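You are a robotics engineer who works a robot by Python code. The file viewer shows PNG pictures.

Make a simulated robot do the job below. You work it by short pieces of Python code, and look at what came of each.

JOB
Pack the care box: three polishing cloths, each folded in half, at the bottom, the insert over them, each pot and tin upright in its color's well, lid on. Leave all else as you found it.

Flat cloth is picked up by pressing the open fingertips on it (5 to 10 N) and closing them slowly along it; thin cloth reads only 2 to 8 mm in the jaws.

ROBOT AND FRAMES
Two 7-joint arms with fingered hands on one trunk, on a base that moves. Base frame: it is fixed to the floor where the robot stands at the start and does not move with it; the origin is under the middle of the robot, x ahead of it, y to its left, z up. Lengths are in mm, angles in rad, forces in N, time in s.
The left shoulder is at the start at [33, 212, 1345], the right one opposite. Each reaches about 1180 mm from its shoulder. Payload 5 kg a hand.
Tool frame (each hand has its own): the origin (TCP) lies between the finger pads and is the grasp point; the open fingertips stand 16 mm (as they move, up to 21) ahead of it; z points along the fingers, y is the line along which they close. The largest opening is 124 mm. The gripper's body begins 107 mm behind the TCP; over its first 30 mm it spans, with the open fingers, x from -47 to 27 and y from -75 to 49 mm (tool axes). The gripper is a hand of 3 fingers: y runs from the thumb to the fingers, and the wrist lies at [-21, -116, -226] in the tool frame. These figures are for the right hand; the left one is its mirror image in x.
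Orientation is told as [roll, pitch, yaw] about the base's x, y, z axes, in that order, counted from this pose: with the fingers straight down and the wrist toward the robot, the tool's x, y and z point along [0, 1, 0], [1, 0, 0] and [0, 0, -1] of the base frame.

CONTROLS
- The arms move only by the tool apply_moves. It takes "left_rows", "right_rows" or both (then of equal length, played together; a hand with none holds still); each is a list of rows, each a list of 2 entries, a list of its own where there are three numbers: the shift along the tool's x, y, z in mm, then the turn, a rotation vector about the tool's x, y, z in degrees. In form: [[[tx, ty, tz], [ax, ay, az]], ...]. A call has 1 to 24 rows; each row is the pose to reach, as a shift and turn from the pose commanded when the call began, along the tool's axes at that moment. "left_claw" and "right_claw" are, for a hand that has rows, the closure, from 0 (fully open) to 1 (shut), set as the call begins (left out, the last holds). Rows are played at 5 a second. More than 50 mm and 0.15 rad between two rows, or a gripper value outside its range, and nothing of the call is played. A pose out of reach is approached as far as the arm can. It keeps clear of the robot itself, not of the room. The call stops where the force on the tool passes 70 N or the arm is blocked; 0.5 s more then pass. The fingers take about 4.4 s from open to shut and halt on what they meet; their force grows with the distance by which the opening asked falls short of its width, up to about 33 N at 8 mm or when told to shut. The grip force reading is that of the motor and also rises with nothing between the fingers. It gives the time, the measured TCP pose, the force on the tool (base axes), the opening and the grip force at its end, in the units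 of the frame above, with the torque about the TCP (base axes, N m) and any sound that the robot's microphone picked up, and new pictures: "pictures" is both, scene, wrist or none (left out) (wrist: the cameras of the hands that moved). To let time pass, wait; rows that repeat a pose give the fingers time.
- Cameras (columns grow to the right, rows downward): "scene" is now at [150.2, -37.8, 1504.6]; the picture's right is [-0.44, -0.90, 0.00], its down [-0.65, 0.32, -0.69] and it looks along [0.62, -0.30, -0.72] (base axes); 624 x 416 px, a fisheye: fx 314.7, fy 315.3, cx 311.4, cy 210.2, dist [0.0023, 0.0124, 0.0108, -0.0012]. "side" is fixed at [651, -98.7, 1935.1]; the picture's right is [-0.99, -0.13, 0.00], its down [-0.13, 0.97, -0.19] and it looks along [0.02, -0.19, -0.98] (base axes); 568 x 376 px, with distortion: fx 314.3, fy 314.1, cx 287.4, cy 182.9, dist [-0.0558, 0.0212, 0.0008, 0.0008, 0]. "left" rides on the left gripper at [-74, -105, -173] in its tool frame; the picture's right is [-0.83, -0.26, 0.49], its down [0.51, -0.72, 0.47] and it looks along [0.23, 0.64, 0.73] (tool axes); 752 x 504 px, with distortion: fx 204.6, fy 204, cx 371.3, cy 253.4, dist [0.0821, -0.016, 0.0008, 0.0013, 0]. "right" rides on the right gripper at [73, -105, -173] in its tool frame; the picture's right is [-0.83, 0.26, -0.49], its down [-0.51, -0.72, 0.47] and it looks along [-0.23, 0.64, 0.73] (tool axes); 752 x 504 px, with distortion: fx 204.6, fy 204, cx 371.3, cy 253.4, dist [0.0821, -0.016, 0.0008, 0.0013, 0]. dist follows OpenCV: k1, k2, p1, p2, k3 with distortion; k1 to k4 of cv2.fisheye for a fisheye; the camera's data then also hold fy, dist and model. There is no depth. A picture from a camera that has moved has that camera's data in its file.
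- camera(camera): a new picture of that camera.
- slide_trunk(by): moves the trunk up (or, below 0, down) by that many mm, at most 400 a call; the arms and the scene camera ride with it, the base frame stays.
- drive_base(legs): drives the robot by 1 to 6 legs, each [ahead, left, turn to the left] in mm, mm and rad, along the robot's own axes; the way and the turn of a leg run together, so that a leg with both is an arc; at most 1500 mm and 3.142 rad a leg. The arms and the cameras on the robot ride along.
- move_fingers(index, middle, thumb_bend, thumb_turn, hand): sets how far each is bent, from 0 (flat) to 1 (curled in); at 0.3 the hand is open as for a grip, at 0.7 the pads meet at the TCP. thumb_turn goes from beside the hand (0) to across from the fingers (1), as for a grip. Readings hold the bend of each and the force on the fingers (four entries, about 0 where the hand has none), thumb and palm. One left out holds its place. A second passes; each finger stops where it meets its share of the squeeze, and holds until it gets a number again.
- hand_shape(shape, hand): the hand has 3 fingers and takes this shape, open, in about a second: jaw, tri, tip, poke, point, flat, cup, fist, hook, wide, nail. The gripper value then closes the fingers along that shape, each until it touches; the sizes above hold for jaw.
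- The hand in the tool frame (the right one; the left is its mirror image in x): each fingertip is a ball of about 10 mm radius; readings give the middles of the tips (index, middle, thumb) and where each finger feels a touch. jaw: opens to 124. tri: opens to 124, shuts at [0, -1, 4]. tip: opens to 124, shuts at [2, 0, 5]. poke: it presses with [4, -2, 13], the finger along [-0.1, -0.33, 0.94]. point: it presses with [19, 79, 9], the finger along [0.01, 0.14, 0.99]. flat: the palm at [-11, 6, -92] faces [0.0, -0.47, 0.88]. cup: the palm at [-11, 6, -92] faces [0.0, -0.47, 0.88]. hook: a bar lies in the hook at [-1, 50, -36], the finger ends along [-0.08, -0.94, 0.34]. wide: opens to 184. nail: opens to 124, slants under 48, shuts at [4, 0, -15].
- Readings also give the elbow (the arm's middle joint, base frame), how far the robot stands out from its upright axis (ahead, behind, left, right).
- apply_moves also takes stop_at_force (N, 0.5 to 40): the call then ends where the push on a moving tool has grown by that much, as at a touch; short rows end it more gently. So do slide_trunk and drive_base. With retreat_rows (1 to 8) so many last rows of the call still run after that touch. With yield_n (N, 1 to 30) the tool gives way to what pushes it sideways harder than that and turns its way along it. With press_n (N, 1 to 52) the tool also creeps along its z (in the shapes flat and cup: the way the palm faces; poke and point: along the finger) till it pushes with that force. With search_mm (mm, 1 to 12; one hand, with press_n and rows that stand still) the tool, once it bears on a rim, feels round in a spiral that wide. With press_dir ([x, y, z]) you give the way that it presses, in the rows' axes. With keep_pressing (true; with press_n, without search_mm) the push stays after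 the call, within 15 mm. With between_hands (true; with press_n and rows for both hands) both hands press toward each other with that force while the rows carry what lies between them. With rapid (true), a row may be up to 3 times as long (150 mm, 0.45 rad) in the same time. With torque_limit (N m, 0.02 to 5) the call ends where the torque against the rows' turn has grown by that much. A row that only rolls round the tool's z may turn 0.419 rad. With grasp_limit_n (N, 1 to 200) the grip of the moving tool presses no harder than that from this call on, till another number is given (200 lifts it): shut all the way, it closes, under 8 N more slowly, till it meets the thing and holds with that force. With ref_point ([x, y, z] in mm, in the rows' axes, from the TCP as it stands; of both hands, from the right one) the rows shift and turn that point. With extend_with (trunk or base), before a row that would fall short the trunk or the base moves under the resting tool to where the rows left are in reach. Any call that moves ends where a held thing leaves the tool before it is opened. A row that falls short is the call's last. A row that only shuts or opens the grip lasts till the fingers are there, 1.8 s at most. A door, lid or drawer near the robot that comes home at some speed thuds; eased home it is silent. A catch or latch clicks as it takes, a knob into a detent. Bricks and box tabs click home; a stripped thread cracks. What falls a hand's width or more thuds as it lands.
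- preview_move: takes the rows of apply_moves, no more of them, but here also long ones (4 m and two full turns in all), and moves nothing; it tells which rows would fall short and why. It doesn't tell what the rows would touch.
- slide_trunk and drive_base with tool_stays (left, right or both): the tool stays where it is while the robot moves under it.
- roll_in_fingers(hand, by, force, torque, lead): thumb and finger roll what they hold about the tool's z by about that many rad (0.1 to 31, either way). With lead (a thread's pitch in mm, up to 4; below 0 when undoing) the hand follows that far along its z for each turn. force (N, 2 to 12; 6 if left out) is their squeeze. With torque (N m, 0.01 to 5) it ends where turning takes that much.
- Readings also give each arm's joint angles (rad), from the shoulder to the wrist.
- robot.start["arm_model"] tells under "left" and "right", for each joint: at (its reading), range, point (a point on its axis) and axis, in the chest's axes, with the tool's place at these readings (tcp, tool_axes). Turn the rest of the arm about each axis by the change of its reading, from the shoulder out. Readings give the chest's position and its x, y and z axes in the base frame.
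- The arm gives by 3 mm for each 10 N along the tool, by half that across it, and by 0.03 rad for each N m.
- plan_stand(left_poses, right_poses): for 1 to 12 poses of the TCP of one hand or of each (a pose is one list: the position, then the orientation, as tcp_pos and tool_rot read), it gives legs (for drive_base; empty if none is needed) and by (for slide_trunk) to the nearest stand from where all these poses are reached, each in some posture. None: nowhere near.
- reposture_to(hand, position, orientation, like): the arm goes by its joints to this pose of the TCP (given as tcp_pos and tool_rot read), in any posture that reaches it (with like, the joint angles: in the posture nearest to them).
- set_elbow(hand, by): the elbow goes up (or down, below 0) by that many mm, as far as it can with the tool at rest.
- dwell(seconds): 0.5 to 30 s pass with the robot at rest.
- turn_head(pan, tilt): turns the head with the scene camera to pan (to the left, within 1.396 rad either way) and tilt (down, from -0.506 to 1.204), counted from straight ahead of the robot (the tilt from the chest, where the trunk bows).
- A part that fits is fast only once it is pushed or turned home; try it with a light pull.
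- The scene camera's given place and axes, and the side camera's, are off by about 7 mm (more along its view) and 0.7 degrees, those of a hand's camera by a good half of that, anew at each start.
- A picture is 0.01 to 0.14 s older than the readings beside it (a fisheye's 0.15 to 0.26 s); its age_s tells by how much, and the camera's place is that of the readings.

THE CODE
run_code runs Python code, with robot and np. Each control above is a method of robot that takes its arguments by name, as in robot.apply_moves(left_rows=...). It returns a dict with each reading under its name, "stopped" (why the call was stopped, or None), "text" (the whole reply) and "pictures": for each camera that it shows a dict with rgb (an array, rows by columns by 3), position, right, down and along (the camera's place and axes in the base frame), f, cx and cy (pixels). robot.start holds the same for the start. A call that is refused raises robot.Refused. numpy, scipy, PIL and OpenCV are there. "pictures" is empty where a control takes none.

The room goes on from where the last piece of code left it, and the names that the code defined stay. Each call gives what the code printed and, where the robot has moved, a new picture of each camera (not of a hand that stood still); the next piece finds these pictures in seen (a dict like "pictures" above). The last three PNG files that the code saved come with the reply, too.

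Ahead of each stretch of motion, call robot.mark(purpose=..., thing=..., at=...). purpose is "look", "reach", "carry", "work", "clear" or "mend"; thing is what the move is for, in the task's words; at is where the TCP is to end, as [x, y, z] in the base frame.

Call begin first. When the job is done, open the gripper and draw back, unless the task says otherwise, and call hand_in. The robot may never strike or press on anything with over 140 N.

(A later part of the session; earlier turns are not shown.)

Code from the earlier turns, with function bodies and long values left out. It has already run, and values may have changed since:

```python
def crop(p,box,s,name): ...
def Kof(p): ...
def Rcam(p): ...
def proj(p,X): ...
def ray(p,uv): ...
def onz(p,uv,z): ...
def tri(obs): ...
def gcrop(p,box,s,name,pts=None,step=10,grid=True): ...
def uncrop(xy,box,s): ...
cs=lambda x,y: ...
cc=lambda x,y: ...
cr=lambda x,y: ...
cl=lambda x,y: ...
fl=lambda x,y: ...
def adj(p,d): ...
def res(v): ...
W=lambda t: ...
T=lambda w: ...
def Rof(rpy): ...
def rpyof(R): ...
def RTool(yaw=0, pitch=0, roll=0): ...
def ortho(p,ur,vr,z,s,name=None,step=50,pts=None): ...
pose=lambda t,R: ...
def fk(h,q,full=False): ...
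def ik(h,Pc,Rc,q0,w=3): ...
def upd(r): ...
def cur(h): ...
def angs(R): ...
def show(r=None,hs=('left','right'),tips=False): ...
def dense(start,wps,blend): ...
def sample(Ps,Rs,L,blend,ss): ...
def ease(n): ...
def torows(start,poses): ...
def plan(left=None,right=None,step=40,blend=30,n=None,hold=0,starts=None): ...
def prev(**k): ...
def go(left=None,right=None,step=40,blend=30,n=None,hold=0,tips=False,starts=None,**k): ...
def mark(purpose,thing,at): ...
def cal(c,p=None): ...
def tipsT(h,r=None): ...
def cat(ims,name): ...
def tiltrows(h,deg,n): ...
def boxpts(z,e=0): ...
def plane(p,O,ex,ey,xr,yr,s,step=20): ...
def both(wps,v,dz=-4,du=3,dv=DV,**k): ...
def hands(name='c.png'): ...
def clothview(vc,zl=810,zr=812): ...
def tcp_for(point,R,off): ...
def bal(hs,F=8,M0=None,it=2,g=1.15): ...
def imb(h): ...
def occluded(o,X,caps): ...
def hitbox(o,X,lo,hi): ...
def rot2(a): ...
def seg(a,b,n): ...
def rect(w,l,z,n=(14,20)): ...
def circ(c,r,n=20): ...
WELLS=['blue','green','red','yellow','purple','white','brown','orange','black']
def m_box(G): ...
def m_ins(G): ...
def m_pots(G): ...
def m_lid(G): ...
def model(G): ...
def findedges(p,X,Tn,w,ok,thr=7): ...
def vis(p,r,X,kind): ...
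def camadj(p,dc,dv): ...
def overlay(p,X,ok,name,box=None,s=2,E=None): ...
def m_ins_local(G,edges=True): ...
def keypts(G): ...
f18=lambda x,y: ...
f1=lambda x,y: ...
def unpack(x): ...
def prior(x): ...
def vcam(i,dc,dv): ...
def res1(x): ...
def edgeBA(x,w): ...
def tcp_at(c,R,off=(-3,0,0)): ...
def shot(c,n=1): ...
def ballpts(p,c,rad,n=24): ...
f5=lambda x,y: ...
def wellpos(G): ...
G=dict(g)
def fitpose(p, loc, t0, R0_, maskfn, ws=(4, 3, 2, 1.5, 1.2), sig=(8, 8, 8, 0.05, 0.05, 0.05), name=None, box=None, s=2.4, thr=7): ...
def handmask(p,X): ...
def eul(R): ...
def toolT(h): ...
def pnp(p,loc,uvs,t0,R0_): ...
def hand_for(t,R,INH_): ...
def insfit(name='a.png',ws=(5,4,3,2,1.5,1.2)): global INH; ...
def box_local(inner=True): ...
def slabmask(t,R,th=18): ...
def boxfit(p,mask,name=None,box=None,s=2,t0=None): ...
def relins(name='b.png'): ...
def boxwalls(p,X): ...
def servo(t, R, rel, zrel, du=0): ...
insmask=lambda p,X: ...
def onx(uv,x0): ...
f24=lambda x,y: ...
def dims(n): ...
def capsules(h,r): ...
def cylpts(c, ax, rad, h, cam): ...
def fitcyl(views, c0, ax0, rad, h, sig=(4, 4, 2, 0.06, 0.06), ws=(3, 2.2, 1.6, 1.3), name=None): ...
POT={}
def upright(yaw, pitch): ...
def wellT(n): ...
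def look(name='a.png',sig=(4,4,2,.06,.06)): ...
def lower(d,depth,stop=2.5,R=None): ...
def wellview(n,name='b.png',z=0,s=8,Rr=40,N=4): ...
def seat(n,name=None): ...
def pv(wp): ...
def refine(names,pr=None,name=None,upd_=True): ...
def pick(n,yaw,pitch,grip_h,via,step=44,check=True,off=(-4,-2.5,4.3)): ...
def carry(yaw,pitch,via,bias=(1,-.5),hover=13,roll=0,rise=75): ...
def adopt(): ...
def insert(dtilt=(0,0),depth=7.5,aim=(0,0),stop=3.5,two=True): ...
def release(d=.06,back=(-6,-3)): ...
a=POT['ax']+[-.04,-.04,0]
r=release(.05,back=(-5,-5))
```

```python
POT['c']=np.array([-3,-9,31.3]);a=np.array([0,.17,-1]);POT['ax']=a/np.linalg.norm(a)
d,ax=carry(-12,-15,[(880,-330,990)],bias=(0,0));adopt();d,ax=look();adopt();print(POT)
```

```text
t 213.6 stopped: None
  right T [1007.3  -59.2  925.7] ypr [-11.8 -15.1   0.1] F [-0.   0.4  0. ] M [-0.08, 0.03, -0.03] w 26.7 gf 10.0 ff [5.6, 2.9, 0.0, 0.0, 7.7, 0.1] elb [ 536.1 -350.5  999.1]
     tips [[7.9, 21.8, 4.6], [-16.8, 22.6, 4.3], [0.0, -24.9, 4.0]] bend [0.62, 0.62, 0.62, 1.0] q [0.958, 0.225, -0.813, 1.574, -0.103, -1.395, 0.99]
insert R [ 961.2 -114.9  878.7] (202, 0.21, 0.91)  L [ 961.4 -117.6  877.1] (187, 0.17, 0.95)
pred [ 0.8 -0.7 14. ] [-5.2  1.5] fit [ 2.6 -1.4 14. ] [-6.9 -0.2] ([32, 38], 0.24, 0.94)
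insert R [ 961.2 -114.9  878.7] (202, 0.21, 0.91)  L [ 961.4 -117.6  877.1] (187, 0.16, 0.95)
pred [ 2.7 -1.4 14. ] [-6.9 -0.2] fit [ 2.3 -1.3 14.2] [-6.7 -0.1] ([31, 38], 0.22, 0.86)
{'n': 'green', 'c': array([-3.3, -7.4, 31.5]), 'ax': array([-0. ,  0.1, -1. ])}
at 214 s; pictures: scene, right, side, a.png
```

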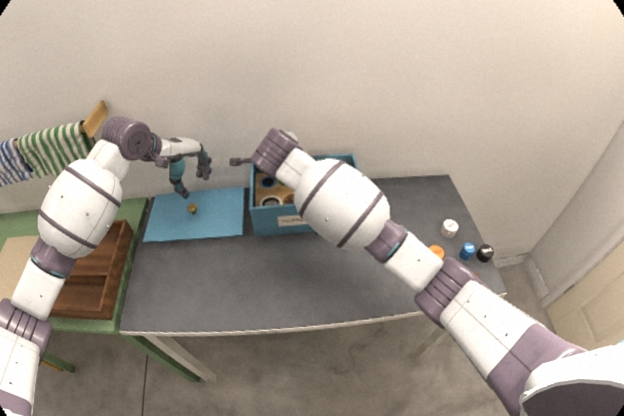

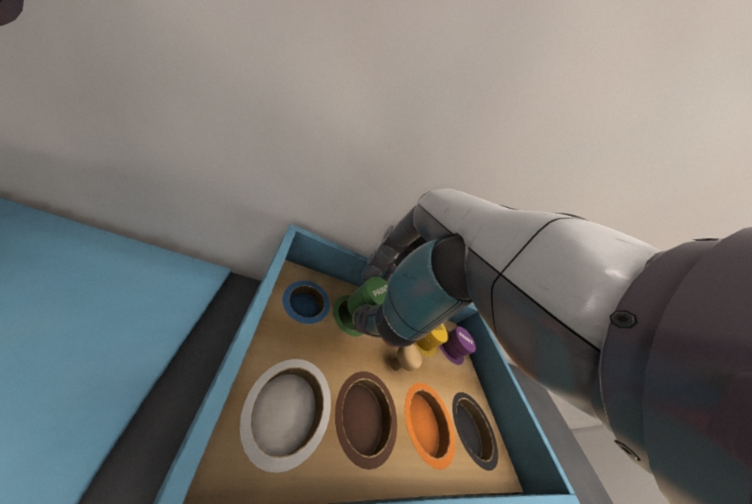

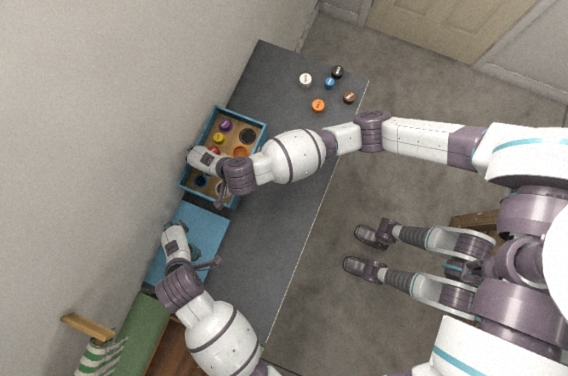

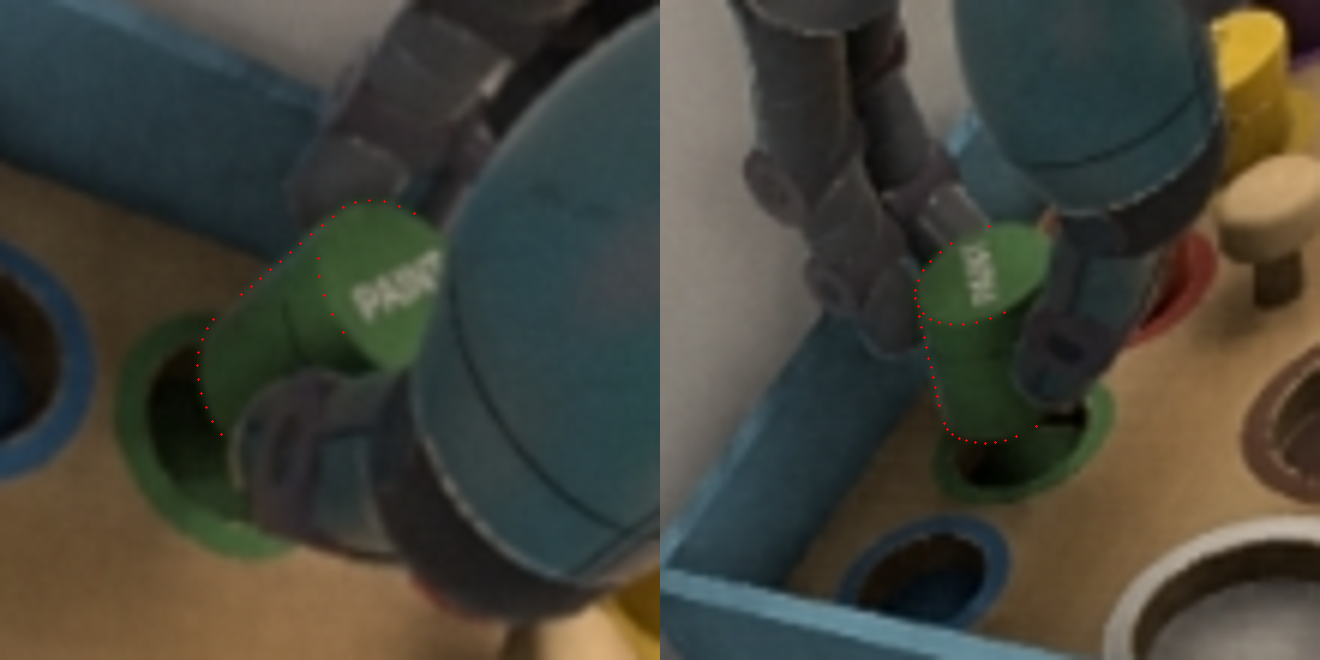

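```python
r=insert((2.5,0),aim=(0.1,0));look()
```

```text
t 214.7 stopped: None
  right T [1007.1  -58.6  915.2] ypr [-11.6 -12.6  -0.7] F [ 0.2  0.3 -0.5] M [-0.08, 0.04, -0.02] w 26.7 gf 9.6 ff [5.7, 2.9, 0.1, 0.0, 7.7, 0.0] elb [ 537.9 -346.   999.9]
   foot off [ 0.5 -1.   3.7]
t 215.9 stopped: None
  right T [1006.6  -57.1  904.4] ypr [-11.6 -12.6  -0.7] F [ 0.3  0.4 -0.1] M [-0.07, 0.07, -0.05] w 26.9 gf 10.3 ff [4.7, 3.6, 0.0, 0.0, 8.1, 0.0] elb [ 535.4 -343.6  996. ]
     tips [[8.9, 22.7, 5.5], [-15.6, 23.1, 3.7], [0.2, -23.9, 3.0]] bend [0.62, 0.62, 0.61, 1.0] q [0.955, 0.209, -0.812, 1.532, -0.084, -1.391, 0.976]
   foot off [ 0.   0.5 -7.1]
insert R [ 961.2 -115.2  878.6] (182, 0.19, 0.91)  L [ 961.2 -117.3  877.5] (160, 0.17, 0.95)
pred [ 0.1  0.8 -7. ] [-4.1  0.1] fit [-2.4  1.3 -6.2] [-1.8  0.4] ([32, 39], 0.21, 0.83)
at 216 s; pictures: scene, right, side, a.png
```

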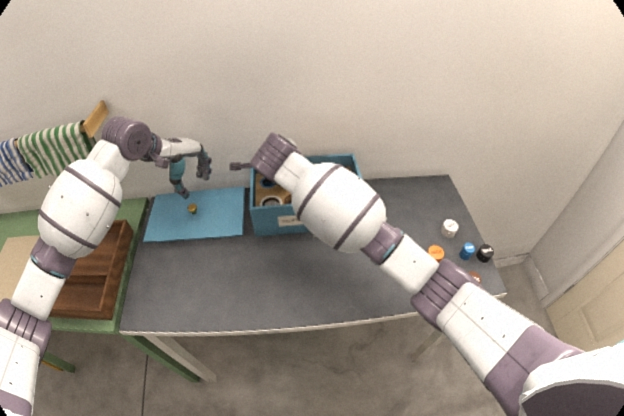

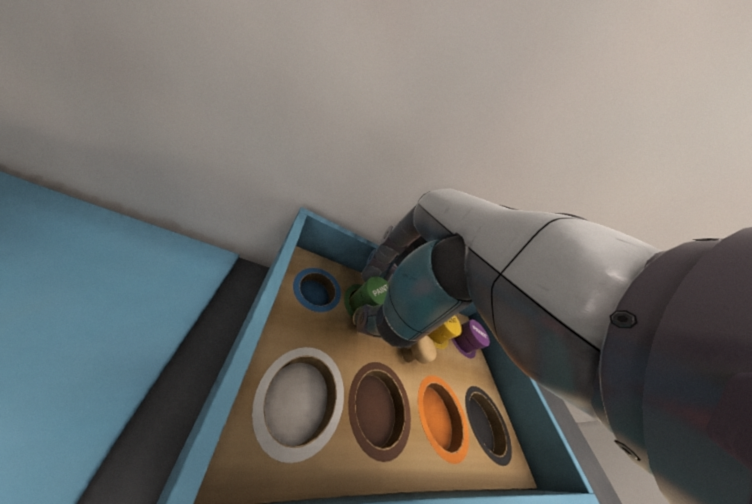

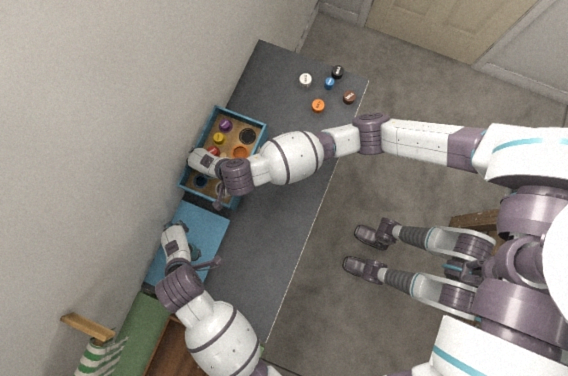

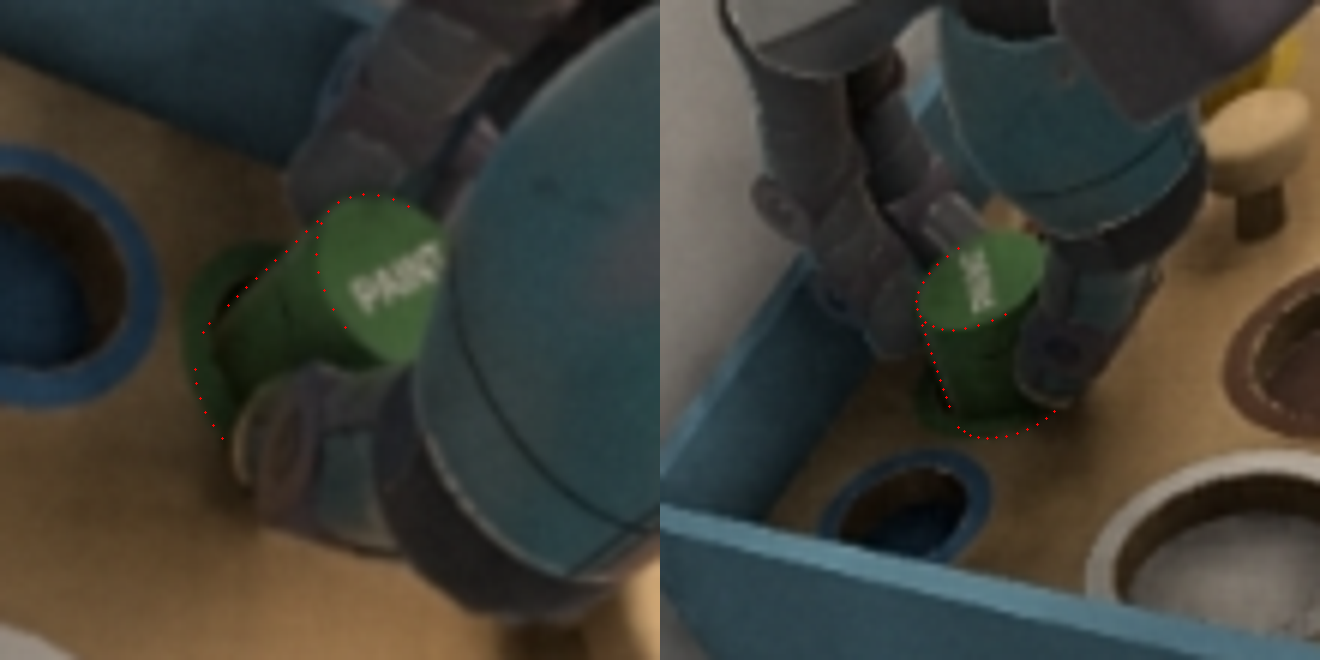

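```python
r=release(.05,back=(-5,-5))
if not r['stopped']: pick('blue',-8,-12,29,[(880,-280,975)],check=False,off=(-3,-3,4.3))
```

```text
t 216.8 stopped: None
  right T [1006.6  -57.   904.1] ypr [-11.6 -12.6  -0.7] F [0.3 0.3 0.1] M [-0.07, 0.02, -0.05] w 41.4 gf 0.6 ff [0.2, 0.1, 0.1, 0.1, 0.1, 0.1] elb [ 535.4 -343.6  996. ]
     tips [[8.9, 22.7, 5.5], [-15.6, 23.1, 3.7], [-2.3, -32.1, 2.6]] bend [0.62, 0.61, 0.58, 1.0] q [0.955, 0.209, -0.812, 1.532, -0.084, -1.391, 0.976]
t 217.9 stopped: None
  right T [1001.6  -62.8  956.2] ypr [-11.6 -12.6  -0.7] F [ 0.4  0.4 -0.1] M [-0.09, 0.03, -0.04] w 40.5 gf 0.0 ff [0.0, 0.0, 0.1, 0.1, 0.0, 0.1] elb [ 547.8 -351.8 1010.8]
green seat [ -1.2   0.6 -13.2] top [-1.6  0.  27.2] [-0.7 -0.8] ([32, 41], 0.15, 0.86)
t 221.7 stopped: None
  right T [ 728.9 -541.9  839.4] ypr [ -8.1 -11.9   0.3] F [0.4 0.2 0.3] M [-0.05, 0.06, -0.01] w 48.1 gf 0.0 ff [0.1, 0.0, 0.0, 0.0, 0.0, 0.0] elb [ 196.9 -726.  1195.1]
t 223.6 stopped: None
  right T [ 728.  -541.9  838.9] ypr [ -8.2 -11.9   0.3] F [0.4 0.1 0.1] M [-0.04, 0.03, 0.0] w 26.7 gf 8.0 ff [4.8, 2.6, 0.1, 0.1, 6.9, 0.0] elb [ 196.8 -726.  1196.1]
     tips [[7.8, 20.1, 5.4], [-15.8, 22.2, 4.1], [-0.1, -24.9, 3.0]] bend [0.63, 0.63, 0.6, 1.0] q [-0.089, 1.279, -0.185, 2.046, 0.22, -0.693, 1.19]
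[[3.7, 13.4, 3.9], [-13.1, 14.0, 4.0], [-0.5, -17.0, 5.1]]
blue at [ 725.9 -546.6  805.9] moved [-2.  -0.  -0.4] [-4.4  1. ] ([33], 0.25, 0.97) in hand [-5.1 -8.1 32. ] top [-4.7 -3.  -8.1]
at 224 s; pictures: scene, right, side, c.png, a.png
```

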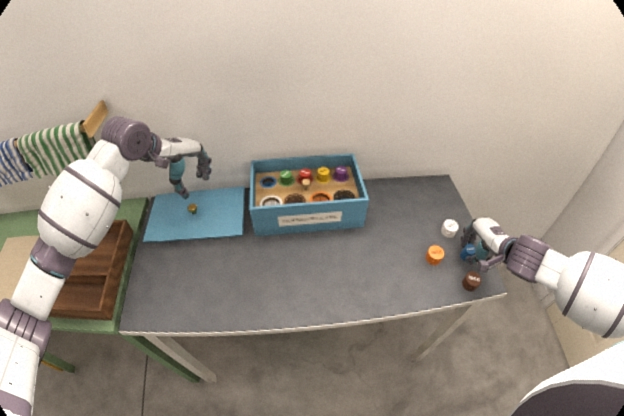

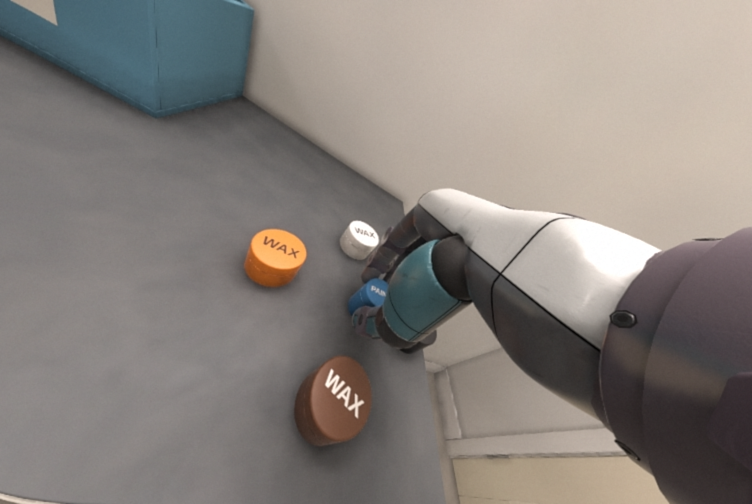

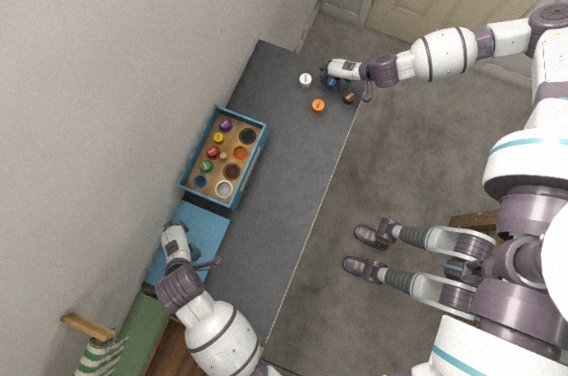

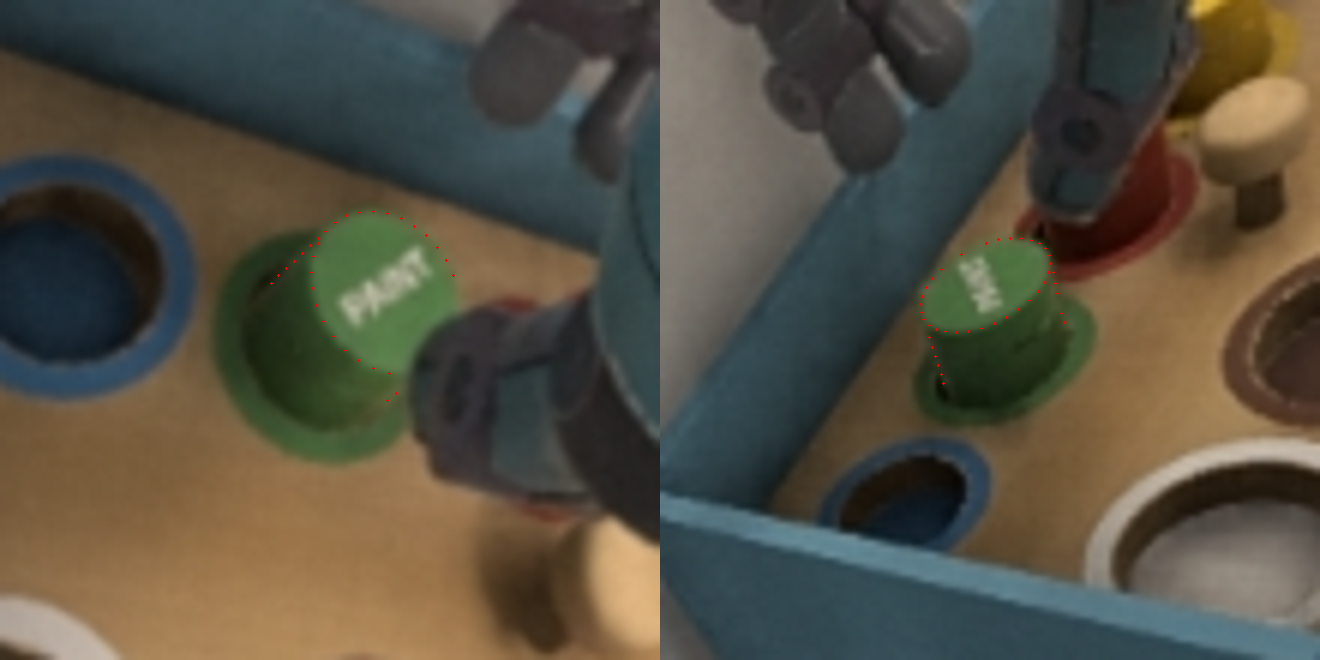

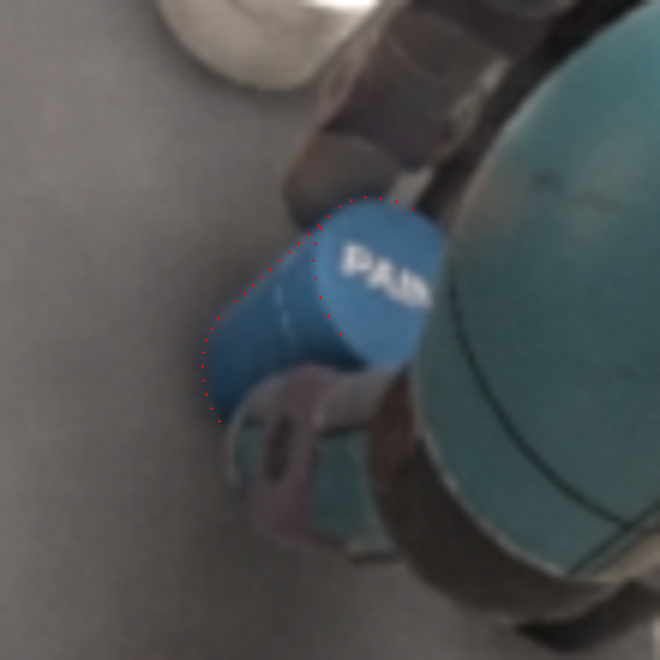

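```python
POT['c']=np.array([-4.3,-7.3,32.2]);a=np.array([0,.13,-1]);POT['ax']=a/np.linalg.norm(a)
d,ax=carry(-9,-12.5,[(860,-290,990)],bias=(-1.2,1.7));adopt();d,ax=look();adopt();print(POT)
```

```text
t 228.5 stopped: None
  right T [1005.3   -3.9  924.9] ypr [ -8.9 -12.8  -0.2] F [ 0.1  0.3 -0.5] M [-0.06, 0.0, -0.03] w 26.2 gf 10.1 ff [5.8, 2.8, 0.0, 0.0, 8.8, 0.0] elb [ 558.  -322.4 1015.2]
     tips [[9.0, 19.9, 5.1], [-15.8, 22.2, 4.1], [-0.1, -24.9, 3.0]] bend [0.63, 0.62, 0.6, 1.0] q [1.019, 0.169, -0.885, 1.508, -0.047, -1.407, 1.004]
insert R [ 960.8 -114.9  878.2] (156, 0.24, 0.91)  L [ 961.4 -117.7  877.2] (170, 0.15, 0.95)
pred [-0.2 -0.7 12.9] [-5.1  1.4] fit [ 1.5 -1.4 11.6] [-6.9  0.3] ([33, 32], 0.2, 0.94)
insert R [ 960.8 -114.8  878.2] (154, 0.23, 0.92)  L [ 961.4 -117.8  877.2] (169, 0.15, 0.94)
pred [ 1.5 -1.5 11.6] [-7.   0.3] fit [ 2.1 -1.9 10.9] [-6.7  0.3] ([33, 29], 0.23, 0.95)
{'n': 'blue', 'c': array([-5. , -5.4, 34.8]), 'ax': array([-0. ,  0.1, -1. ])}
at 229 s; pictures: scene, right, side, a.png
```

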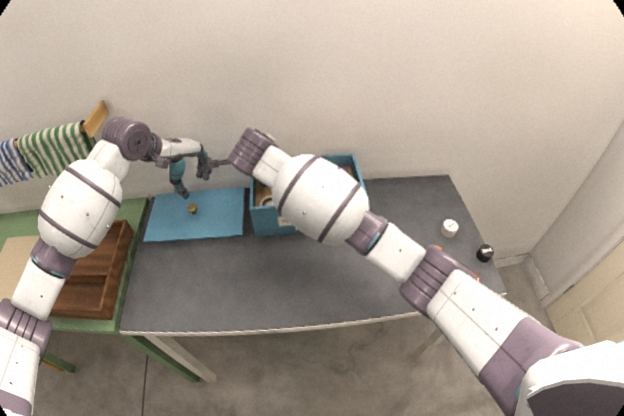

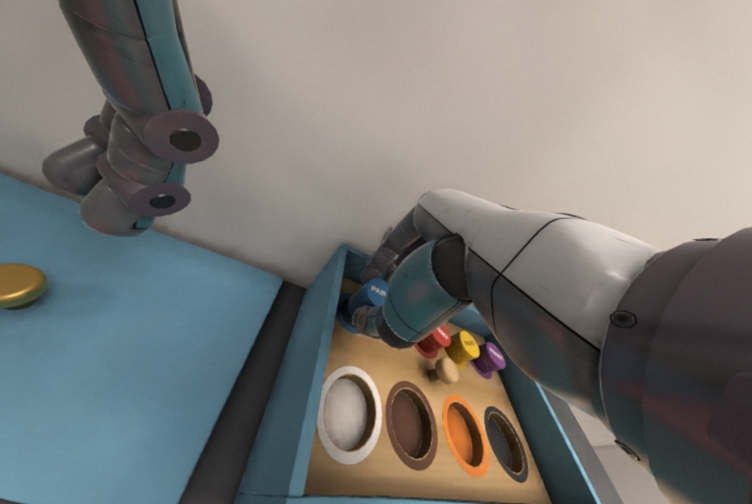

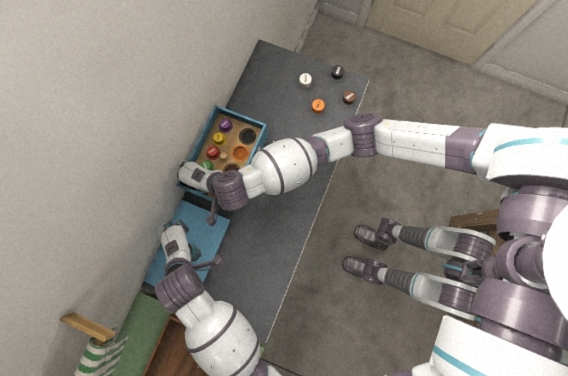

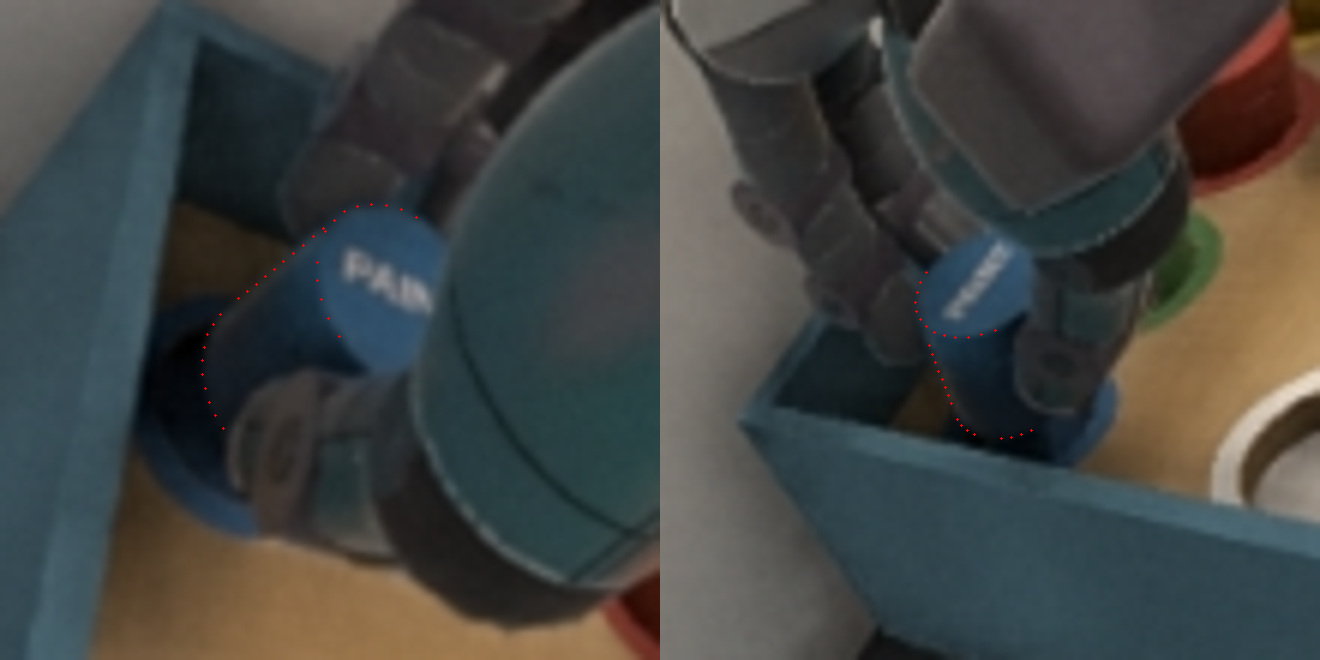

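```python
POT['c']=np.array([-4.2,-6.3,33.0])
d,ax=look(sig=(4,4,.25,.06,.06));adopt();print(POT)
if np.hypot(d[0],d[1])<3:
    r=insert((2.5,0),aim=(0.1,0));wellview('blue')
```

```text
insert R [ 960.8 -114.9  878.3] (155, 0.23, 0.9)  L [ 961.4 -117.8  877.1] (169, 0.16, 0.94)
pred [ 0.9 -0.8 12.3] [-6.7  0.4] fit [ 1.  -1.1 12.3] [-7.   0.5] ([33, 34], 0.18, 0.93)
{'n': 'blue', 'c': array([-4.5, -6.1, 33.1]), 'ax': array([-0. ,  0.1, -1. ])}
t 229.6 stopped: None
  right T [1006.3   -3.5  916.9] ypr [ -8.9 -10.   -0.3] F [ 0.1  0.2 -0.4] M [-0.06, 0.02, -0.01] w 26.2 gf 10.3 ff [5.8, 2.8, 0.0, 0.1, 8.8, 0.1] elb [ 560.5 -317.5 1017. ]
   foot off [ 0.3 -0.5  4.3]
t 230.9 stopped: None
  right T [1006.2   -2.5  905.8] ypr [ -8.9 -10.1  -0.3] F [ 2.   0.4 -0.1] M [-0.07, -0.01, -0.02] w 26.2 gf 9.3 ff [6.4, 3.1, 0.0, 0.0, 8.0, 0.0] elb [ 557.2 -316.3 1013.1]
     tips [[9.0, 19.9, 5.1], [-15.8, 22.2, 4.1], [-0.1, -24.9, 3.0]] bend [0.63, 0.62, 0.6, 1.0] q [1.014, 0.155, -0.876, 1.464, -0.021, -1.398, 0.99]
   foot off [ 0.2  0.5 -6.8]
at 231 s; pictures: scene, right, side, a.png, b.png
```

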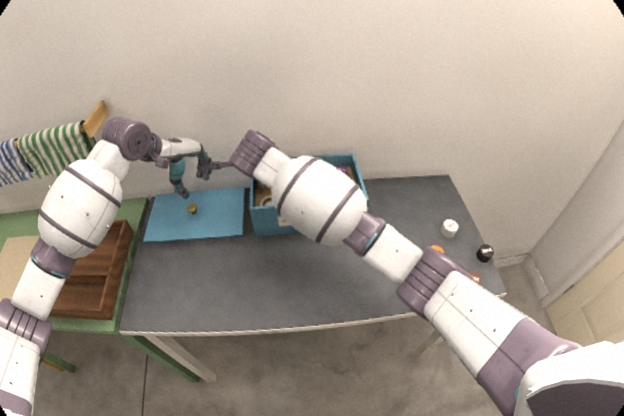

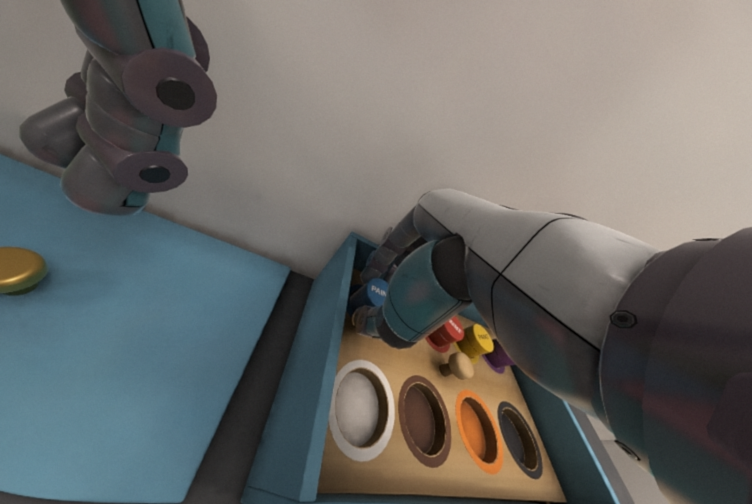

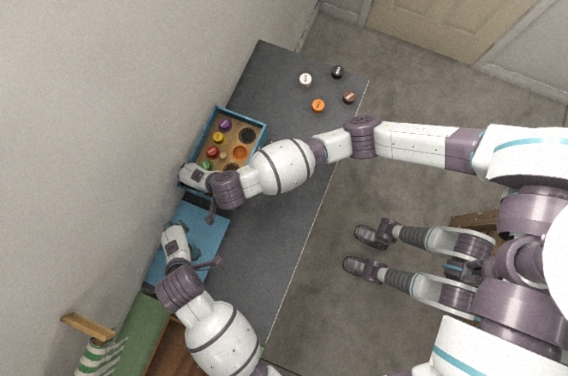

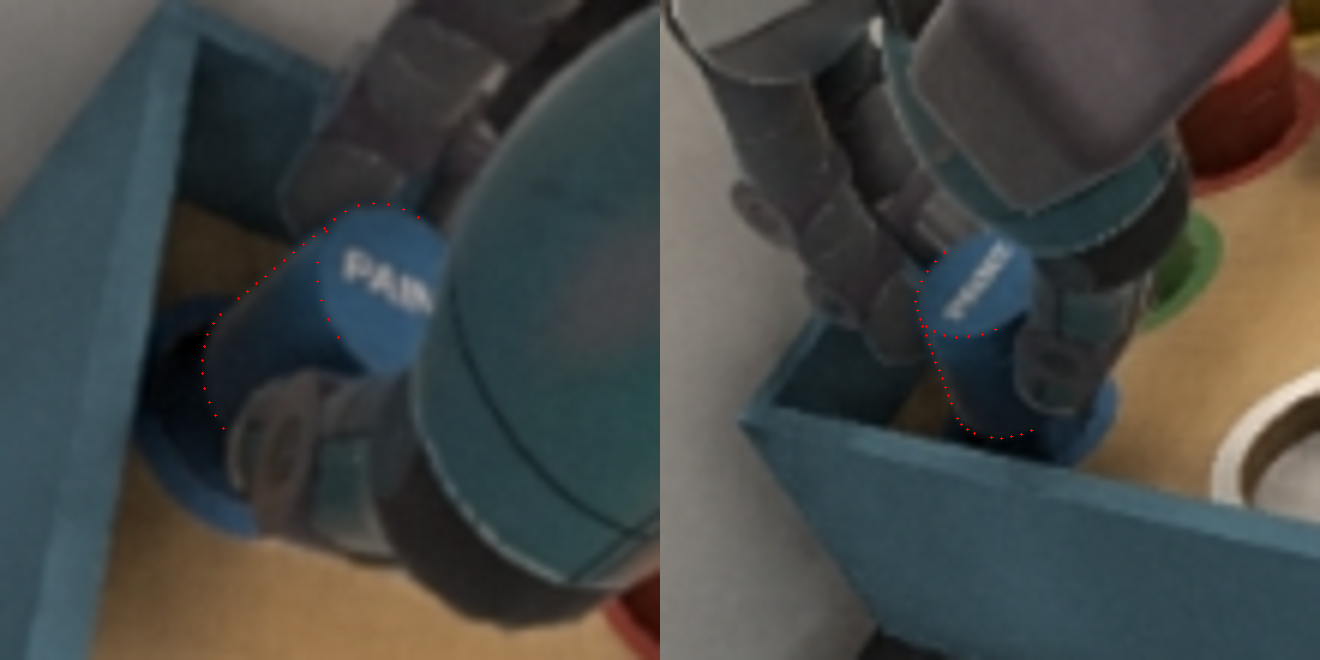

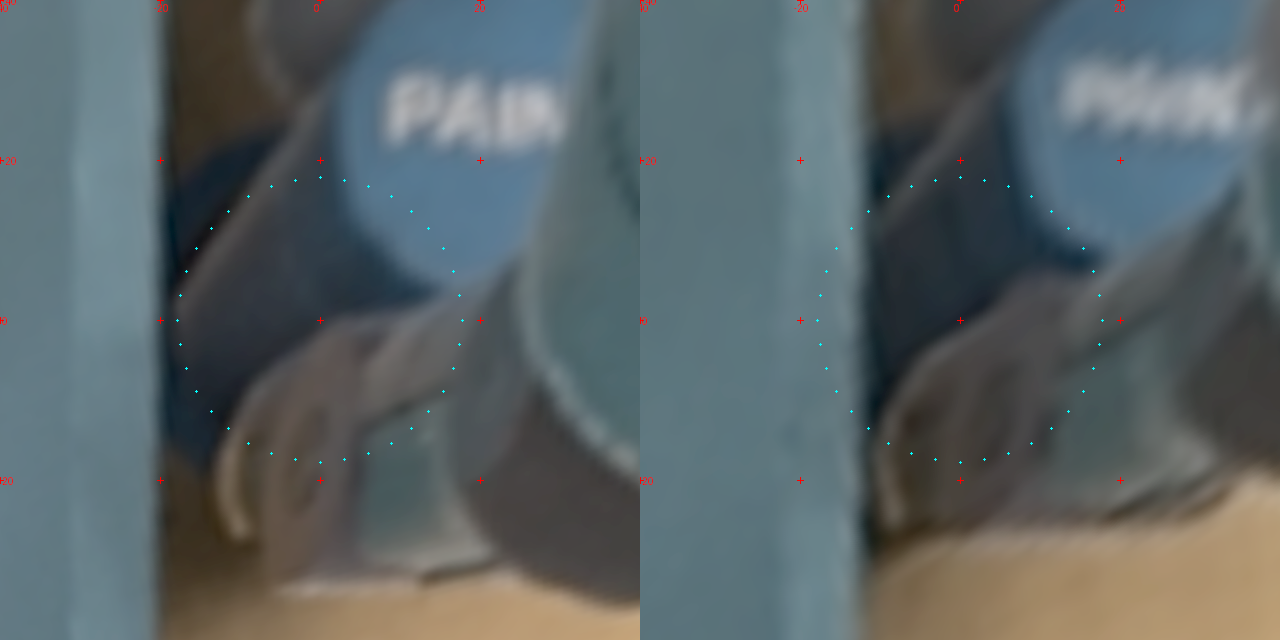

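```python
r=release(.05,back=(-5,-6))
for n,yaws in(('black',(40,)),('orange',(-30,-38)),('brown',(40,)),('white',(33,-35))):
    for y in yaws:
        for pt in (1,5):
            R=RTool(y,pt);c=wellT(n)+[0,0,20]
            print('well',n,y,pt,pv([(c+[0,0,75],R),(c,R)])[:150],'|',pv([(c+[0,0,75],R)])[:30])
for n in WELLS[5:]:
    for y in (-15,10):
        R=RTool(y,0);c=np.array([G[n+'_u'],G[n+'_v'],832.]);print('pick',n,y,pv([(c+[0,0,120],R),(c,R)])[:150])
print([j['range'] for j in robot.start['arm_model']['right']['joints']] if 'joints' in robot.start['arm_model']['right'] else robot.start['arm_model']['right'])
```

```text
t 232.3 stopped: None
  right T [1005.7   -2.5  905.8] ypr [ -8.9 -10.1  -0.3] F [0.6 0.2 0.2] M [-0.05, 0.05, -0.03] w 39.3 gf 0.5 ff [0.2, 0.0, 0.2, 0.0, 0.1, 0.1] elb [ 556.3 -316.5 1013. ]
     tips [[9.0, 19.9, 5.1], [-15.7, 20.8, 4.4], [-1.8, -33.5, 4.5]] bend [0.63, 0.63, 0.59, 1.0] q [1.014, 0.155, -0.876, 1.466, -0.021, -1.398, 0.988]
t 233.3 stopped: None
  right T [1001.6   -8.   958. ] ypr [ -8.9 -10.1  -0.3] F [0.2 0.4 0. ] M [-0.08, 0.01, -0.04] w 39.7 gf 0.1 ff [0.0, 0.0, 0.0, 0.0, 0.1, 0.0] elb [ 569.1 -322.5 1027. ]
blue seat [  0.4   2.1 -12.3] top [-0.1  1.2 28.1] [-0.7 -1.2] ([35, 40], 0.21, 0.91)
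well black 40 1 every row is in reach | every row is in reach
well black 40 5 every row is in reach | every row is in reach
well orange -30 1 every row is in reach | every row is in reach
well orange -30 5 every row is in reach | every row is in reach
well orange -38 1 every row is in reach | every row is in reach
well orange -38 5 every row is in reach | every row is in reach
well brown 40 1 every row is in reach | every row is in reach
well brown 40 5 every row is in reach | every row is in reach
well white 33 1 every row is in reach | every row is in reach
well white 33 5 every row is in reach | every row is in reach
well white -35 1 every row is in reach | every row is in reach
well white -35 5 every row is in reach | every row is in reach
pick white -15 every row is in reach
pick white 10 every row is in reach
pick brown -15 every row is in reach
pick brown 10 every row is in reach
pick orange -15 every row is in reach
pick orange 10 every row is in reach
pick black -15 every row is in reach
pick black 10 every row is in reach
{'at': [0.40945, 2.16491, -0.94719, 2.2513, 0.20822, -0.16493, 1.70047], 'range': [[-1.15192, 2.96706], [-0.40143, 2.56563], [-2.56563, 2.56563], [0.03491, 2.51327], [-2.86234, 2.86234], [-2.00713, 2.00713], [-3.00197, 3.00197]], 'point': [[20.0, -128.0, 0.0], [20.0, -211.7, 0.0], [-12.0, -330.7, 73.7], [-57.8, -624.5, 231.8], [62.2, -634.1, 149.6], [291.9, -583.6, -37.2], [335.3, -583.3, -71.0]], 'axis': [[0.0, -1.0, 0.0], [-0.9173, 0.0, -0.3981], [-0.2228, -0.8287, 0.5135], [0.552, 0.3269, 0.7671], [0.7648, 0.1681, -0.622], [0.6088, 0.1276, 0.783], [0.789, 0.0054, -0.6143]], 'slides': [False, False, False, False, False, False, False], 'tcp': [462.3, -560.9, -224.7], 'tool_axes': [[-0.0032, 1.0, 0.0047], [0.9655, 0.0019, 0.2604], [0.2604, 0.0054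, -0.9655]]}
at 233 s; pictures: scene, right, side, c.png
```

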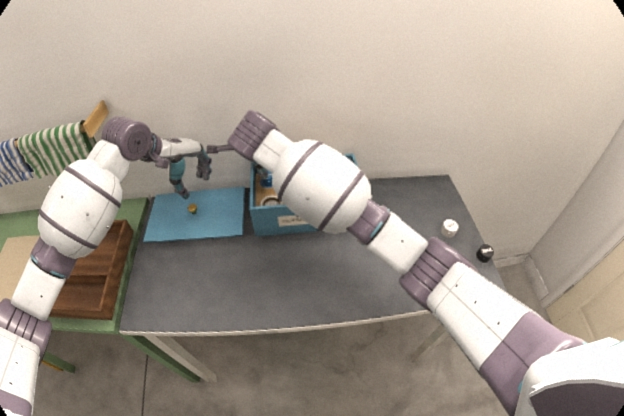

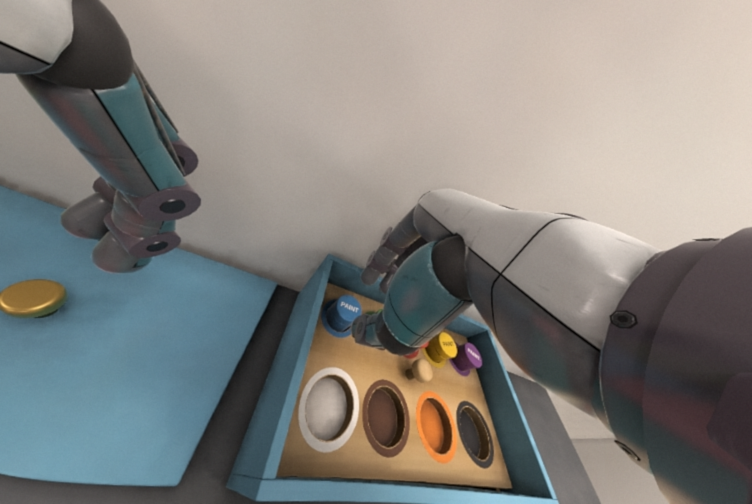

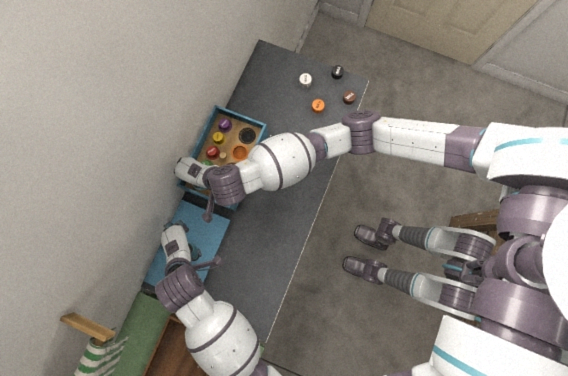

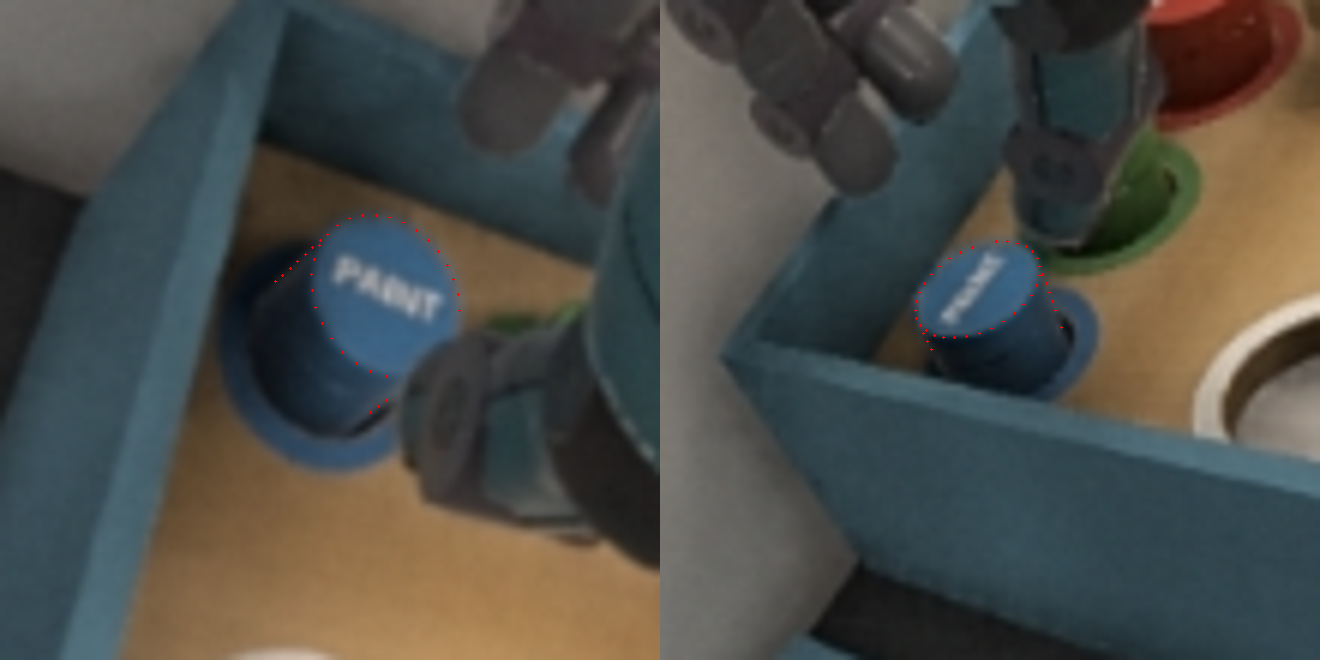

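```python
pick('orange',-20,1,21.5,[(880,-190,972)],check=False,off=(-3.5,-2.5,4.0))
```

```text
t 237.0 stopped: None
  right T [ 738.3 -443.5  832.9] ypr [-20.1   1.1  -0.1] F [0.2 0.4 0.3] M [-0.06, 0.05, -0.04] w 58.4 gf 0.0 ff [0.0, 0.1, 0.0, 0.0, 0.1, 0.1] elb [ 242.  -645.1 1045.9]
t 238.9 stopped: None
  right T [ 738.4 -443.4  833.2] ypr [-20.    1.1  -0.1] F [0.1 0.1 0.3] M [-0.03, 0.0, -0.01] w 37.2 gf 8.0 ff [5.4, 2.0, 0.0, 0.0, 7.0, 0.0] elb [ 242.  -645.1 1045.9]
     tips [[8.1, 27.4, 5.4], [-16.2, 26.6, 5.6], [-0.2, -32.5, 2.6]] bend [0.58, 0.59, 0.57, 1.0] q [0.243, 0.923, -0.293, 2.091, 0.353, -1.288, 0.983]
[[5.4, 20.3, 6.2], [-12.0, 19.2, 4.7], [-0.7, -24.6, 2.6]]
orange at [ 732.6 -444.7  806. ] moved [-2.9  0.9 -0.3] [-0.3  0.6] ([37], 0.14, 1.0) in hand [-3.2 -4.4 27.3] top [-3.  -5.3 -3. ]
at 239 s; pictures: scene, right, side, a.png
```

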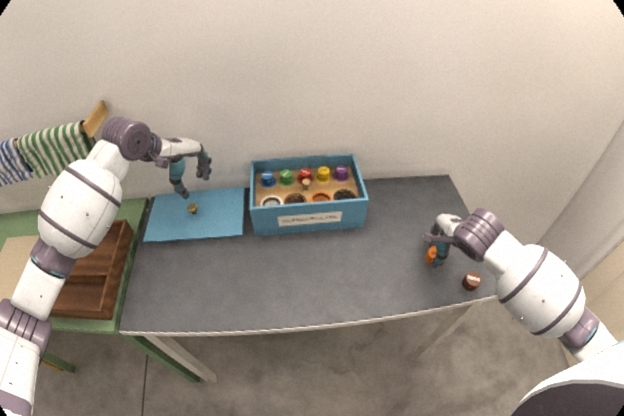

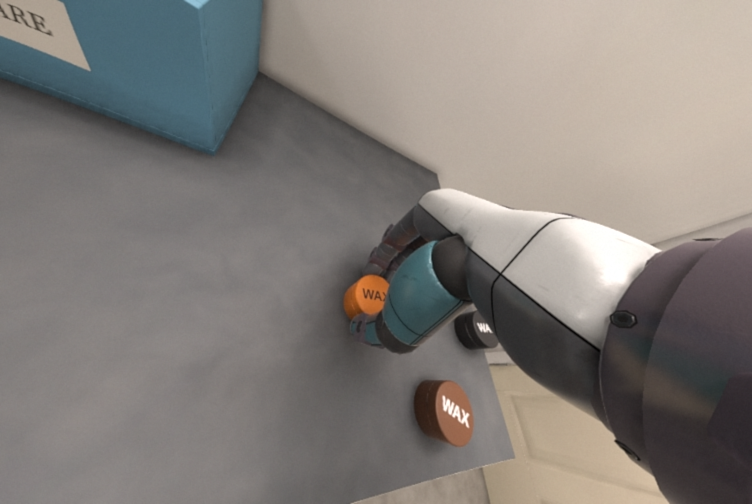

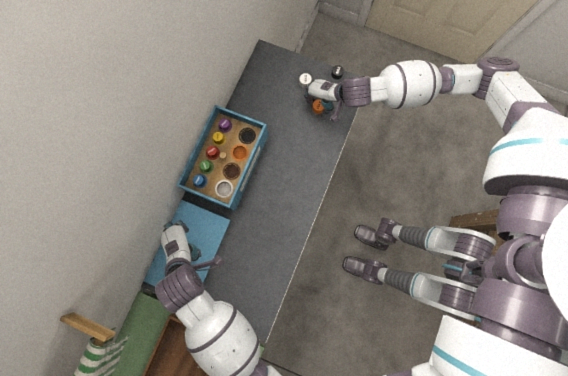

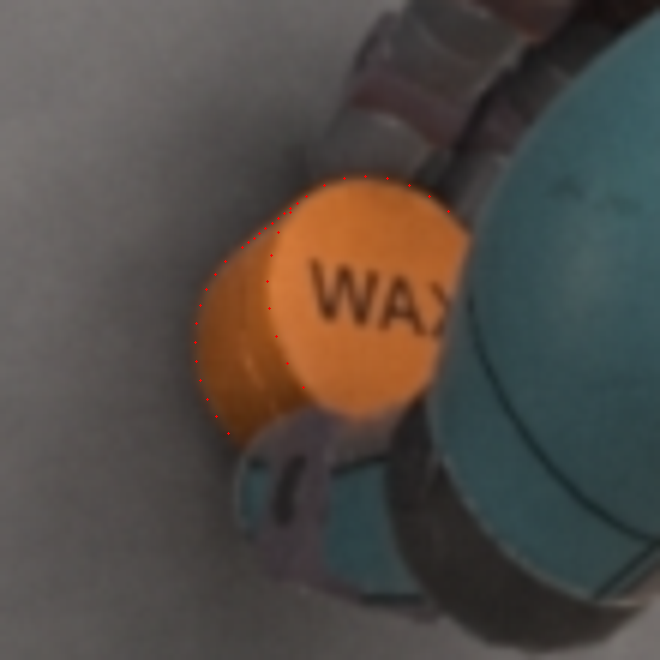

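```python
d,ax=carry(-37,1,[(815,-325,972)],bias=(-.5,1),hover=13);adopt();d,ax=look();adopt();print(POT)
```

```text
t 242.0 stopped: None
  right T [ 926.3 -152.2  920.3] ypr [-37.1   0.8   0. ] F [ 0.1  0.1 -0.2] M [-0.02, 0.01, -0.01] w 37.6 gf 10.2 ff [6.9, 3.7, 0.1, 0.0, 9.3, 0.0] elb [ 520.5 -385.7  994. ]
     tips [[8.1, 27.4, 5.4], [-16.2, 25.2, 4.5], [-0.2, -32.5, 2.6]] bend [0.59, 0.6, 0.57, 1.0] q [0.923, 0.293, -0.719, 1.695, 0.03, -1.838, 1.229]
insert R [ 963.  -115.4  879.9] (184, 0.24, 0.83)  L [ 962.2 -117.9  877.4] (179, 0.17, 0.89)
pred [-0.5 -0.1 13.4] [-0.5  1.2] fit [-1.1  0.5 14.4] [0.2 0.3] ([37, 39], 0.19, 0.83)
insert R [ 963.  -115.4  879.9] (185, 0.23, 0.84)  L [ 962.2 -117.9  877.4] (181, 0.18, 0.9)
pred [-1.1  0.5 14.4] [0.2 0.3] fit [-1.   0.5 14.4] [0.2 0.2] ([37, 39], 0.19, 0.84)
{'n': 'orange', 'c': array([-3. , -5.3, 26.3]), 'ax': array([-0., -0., -1.])}
at 242 s; pictures: scene, right, side, a.png
```

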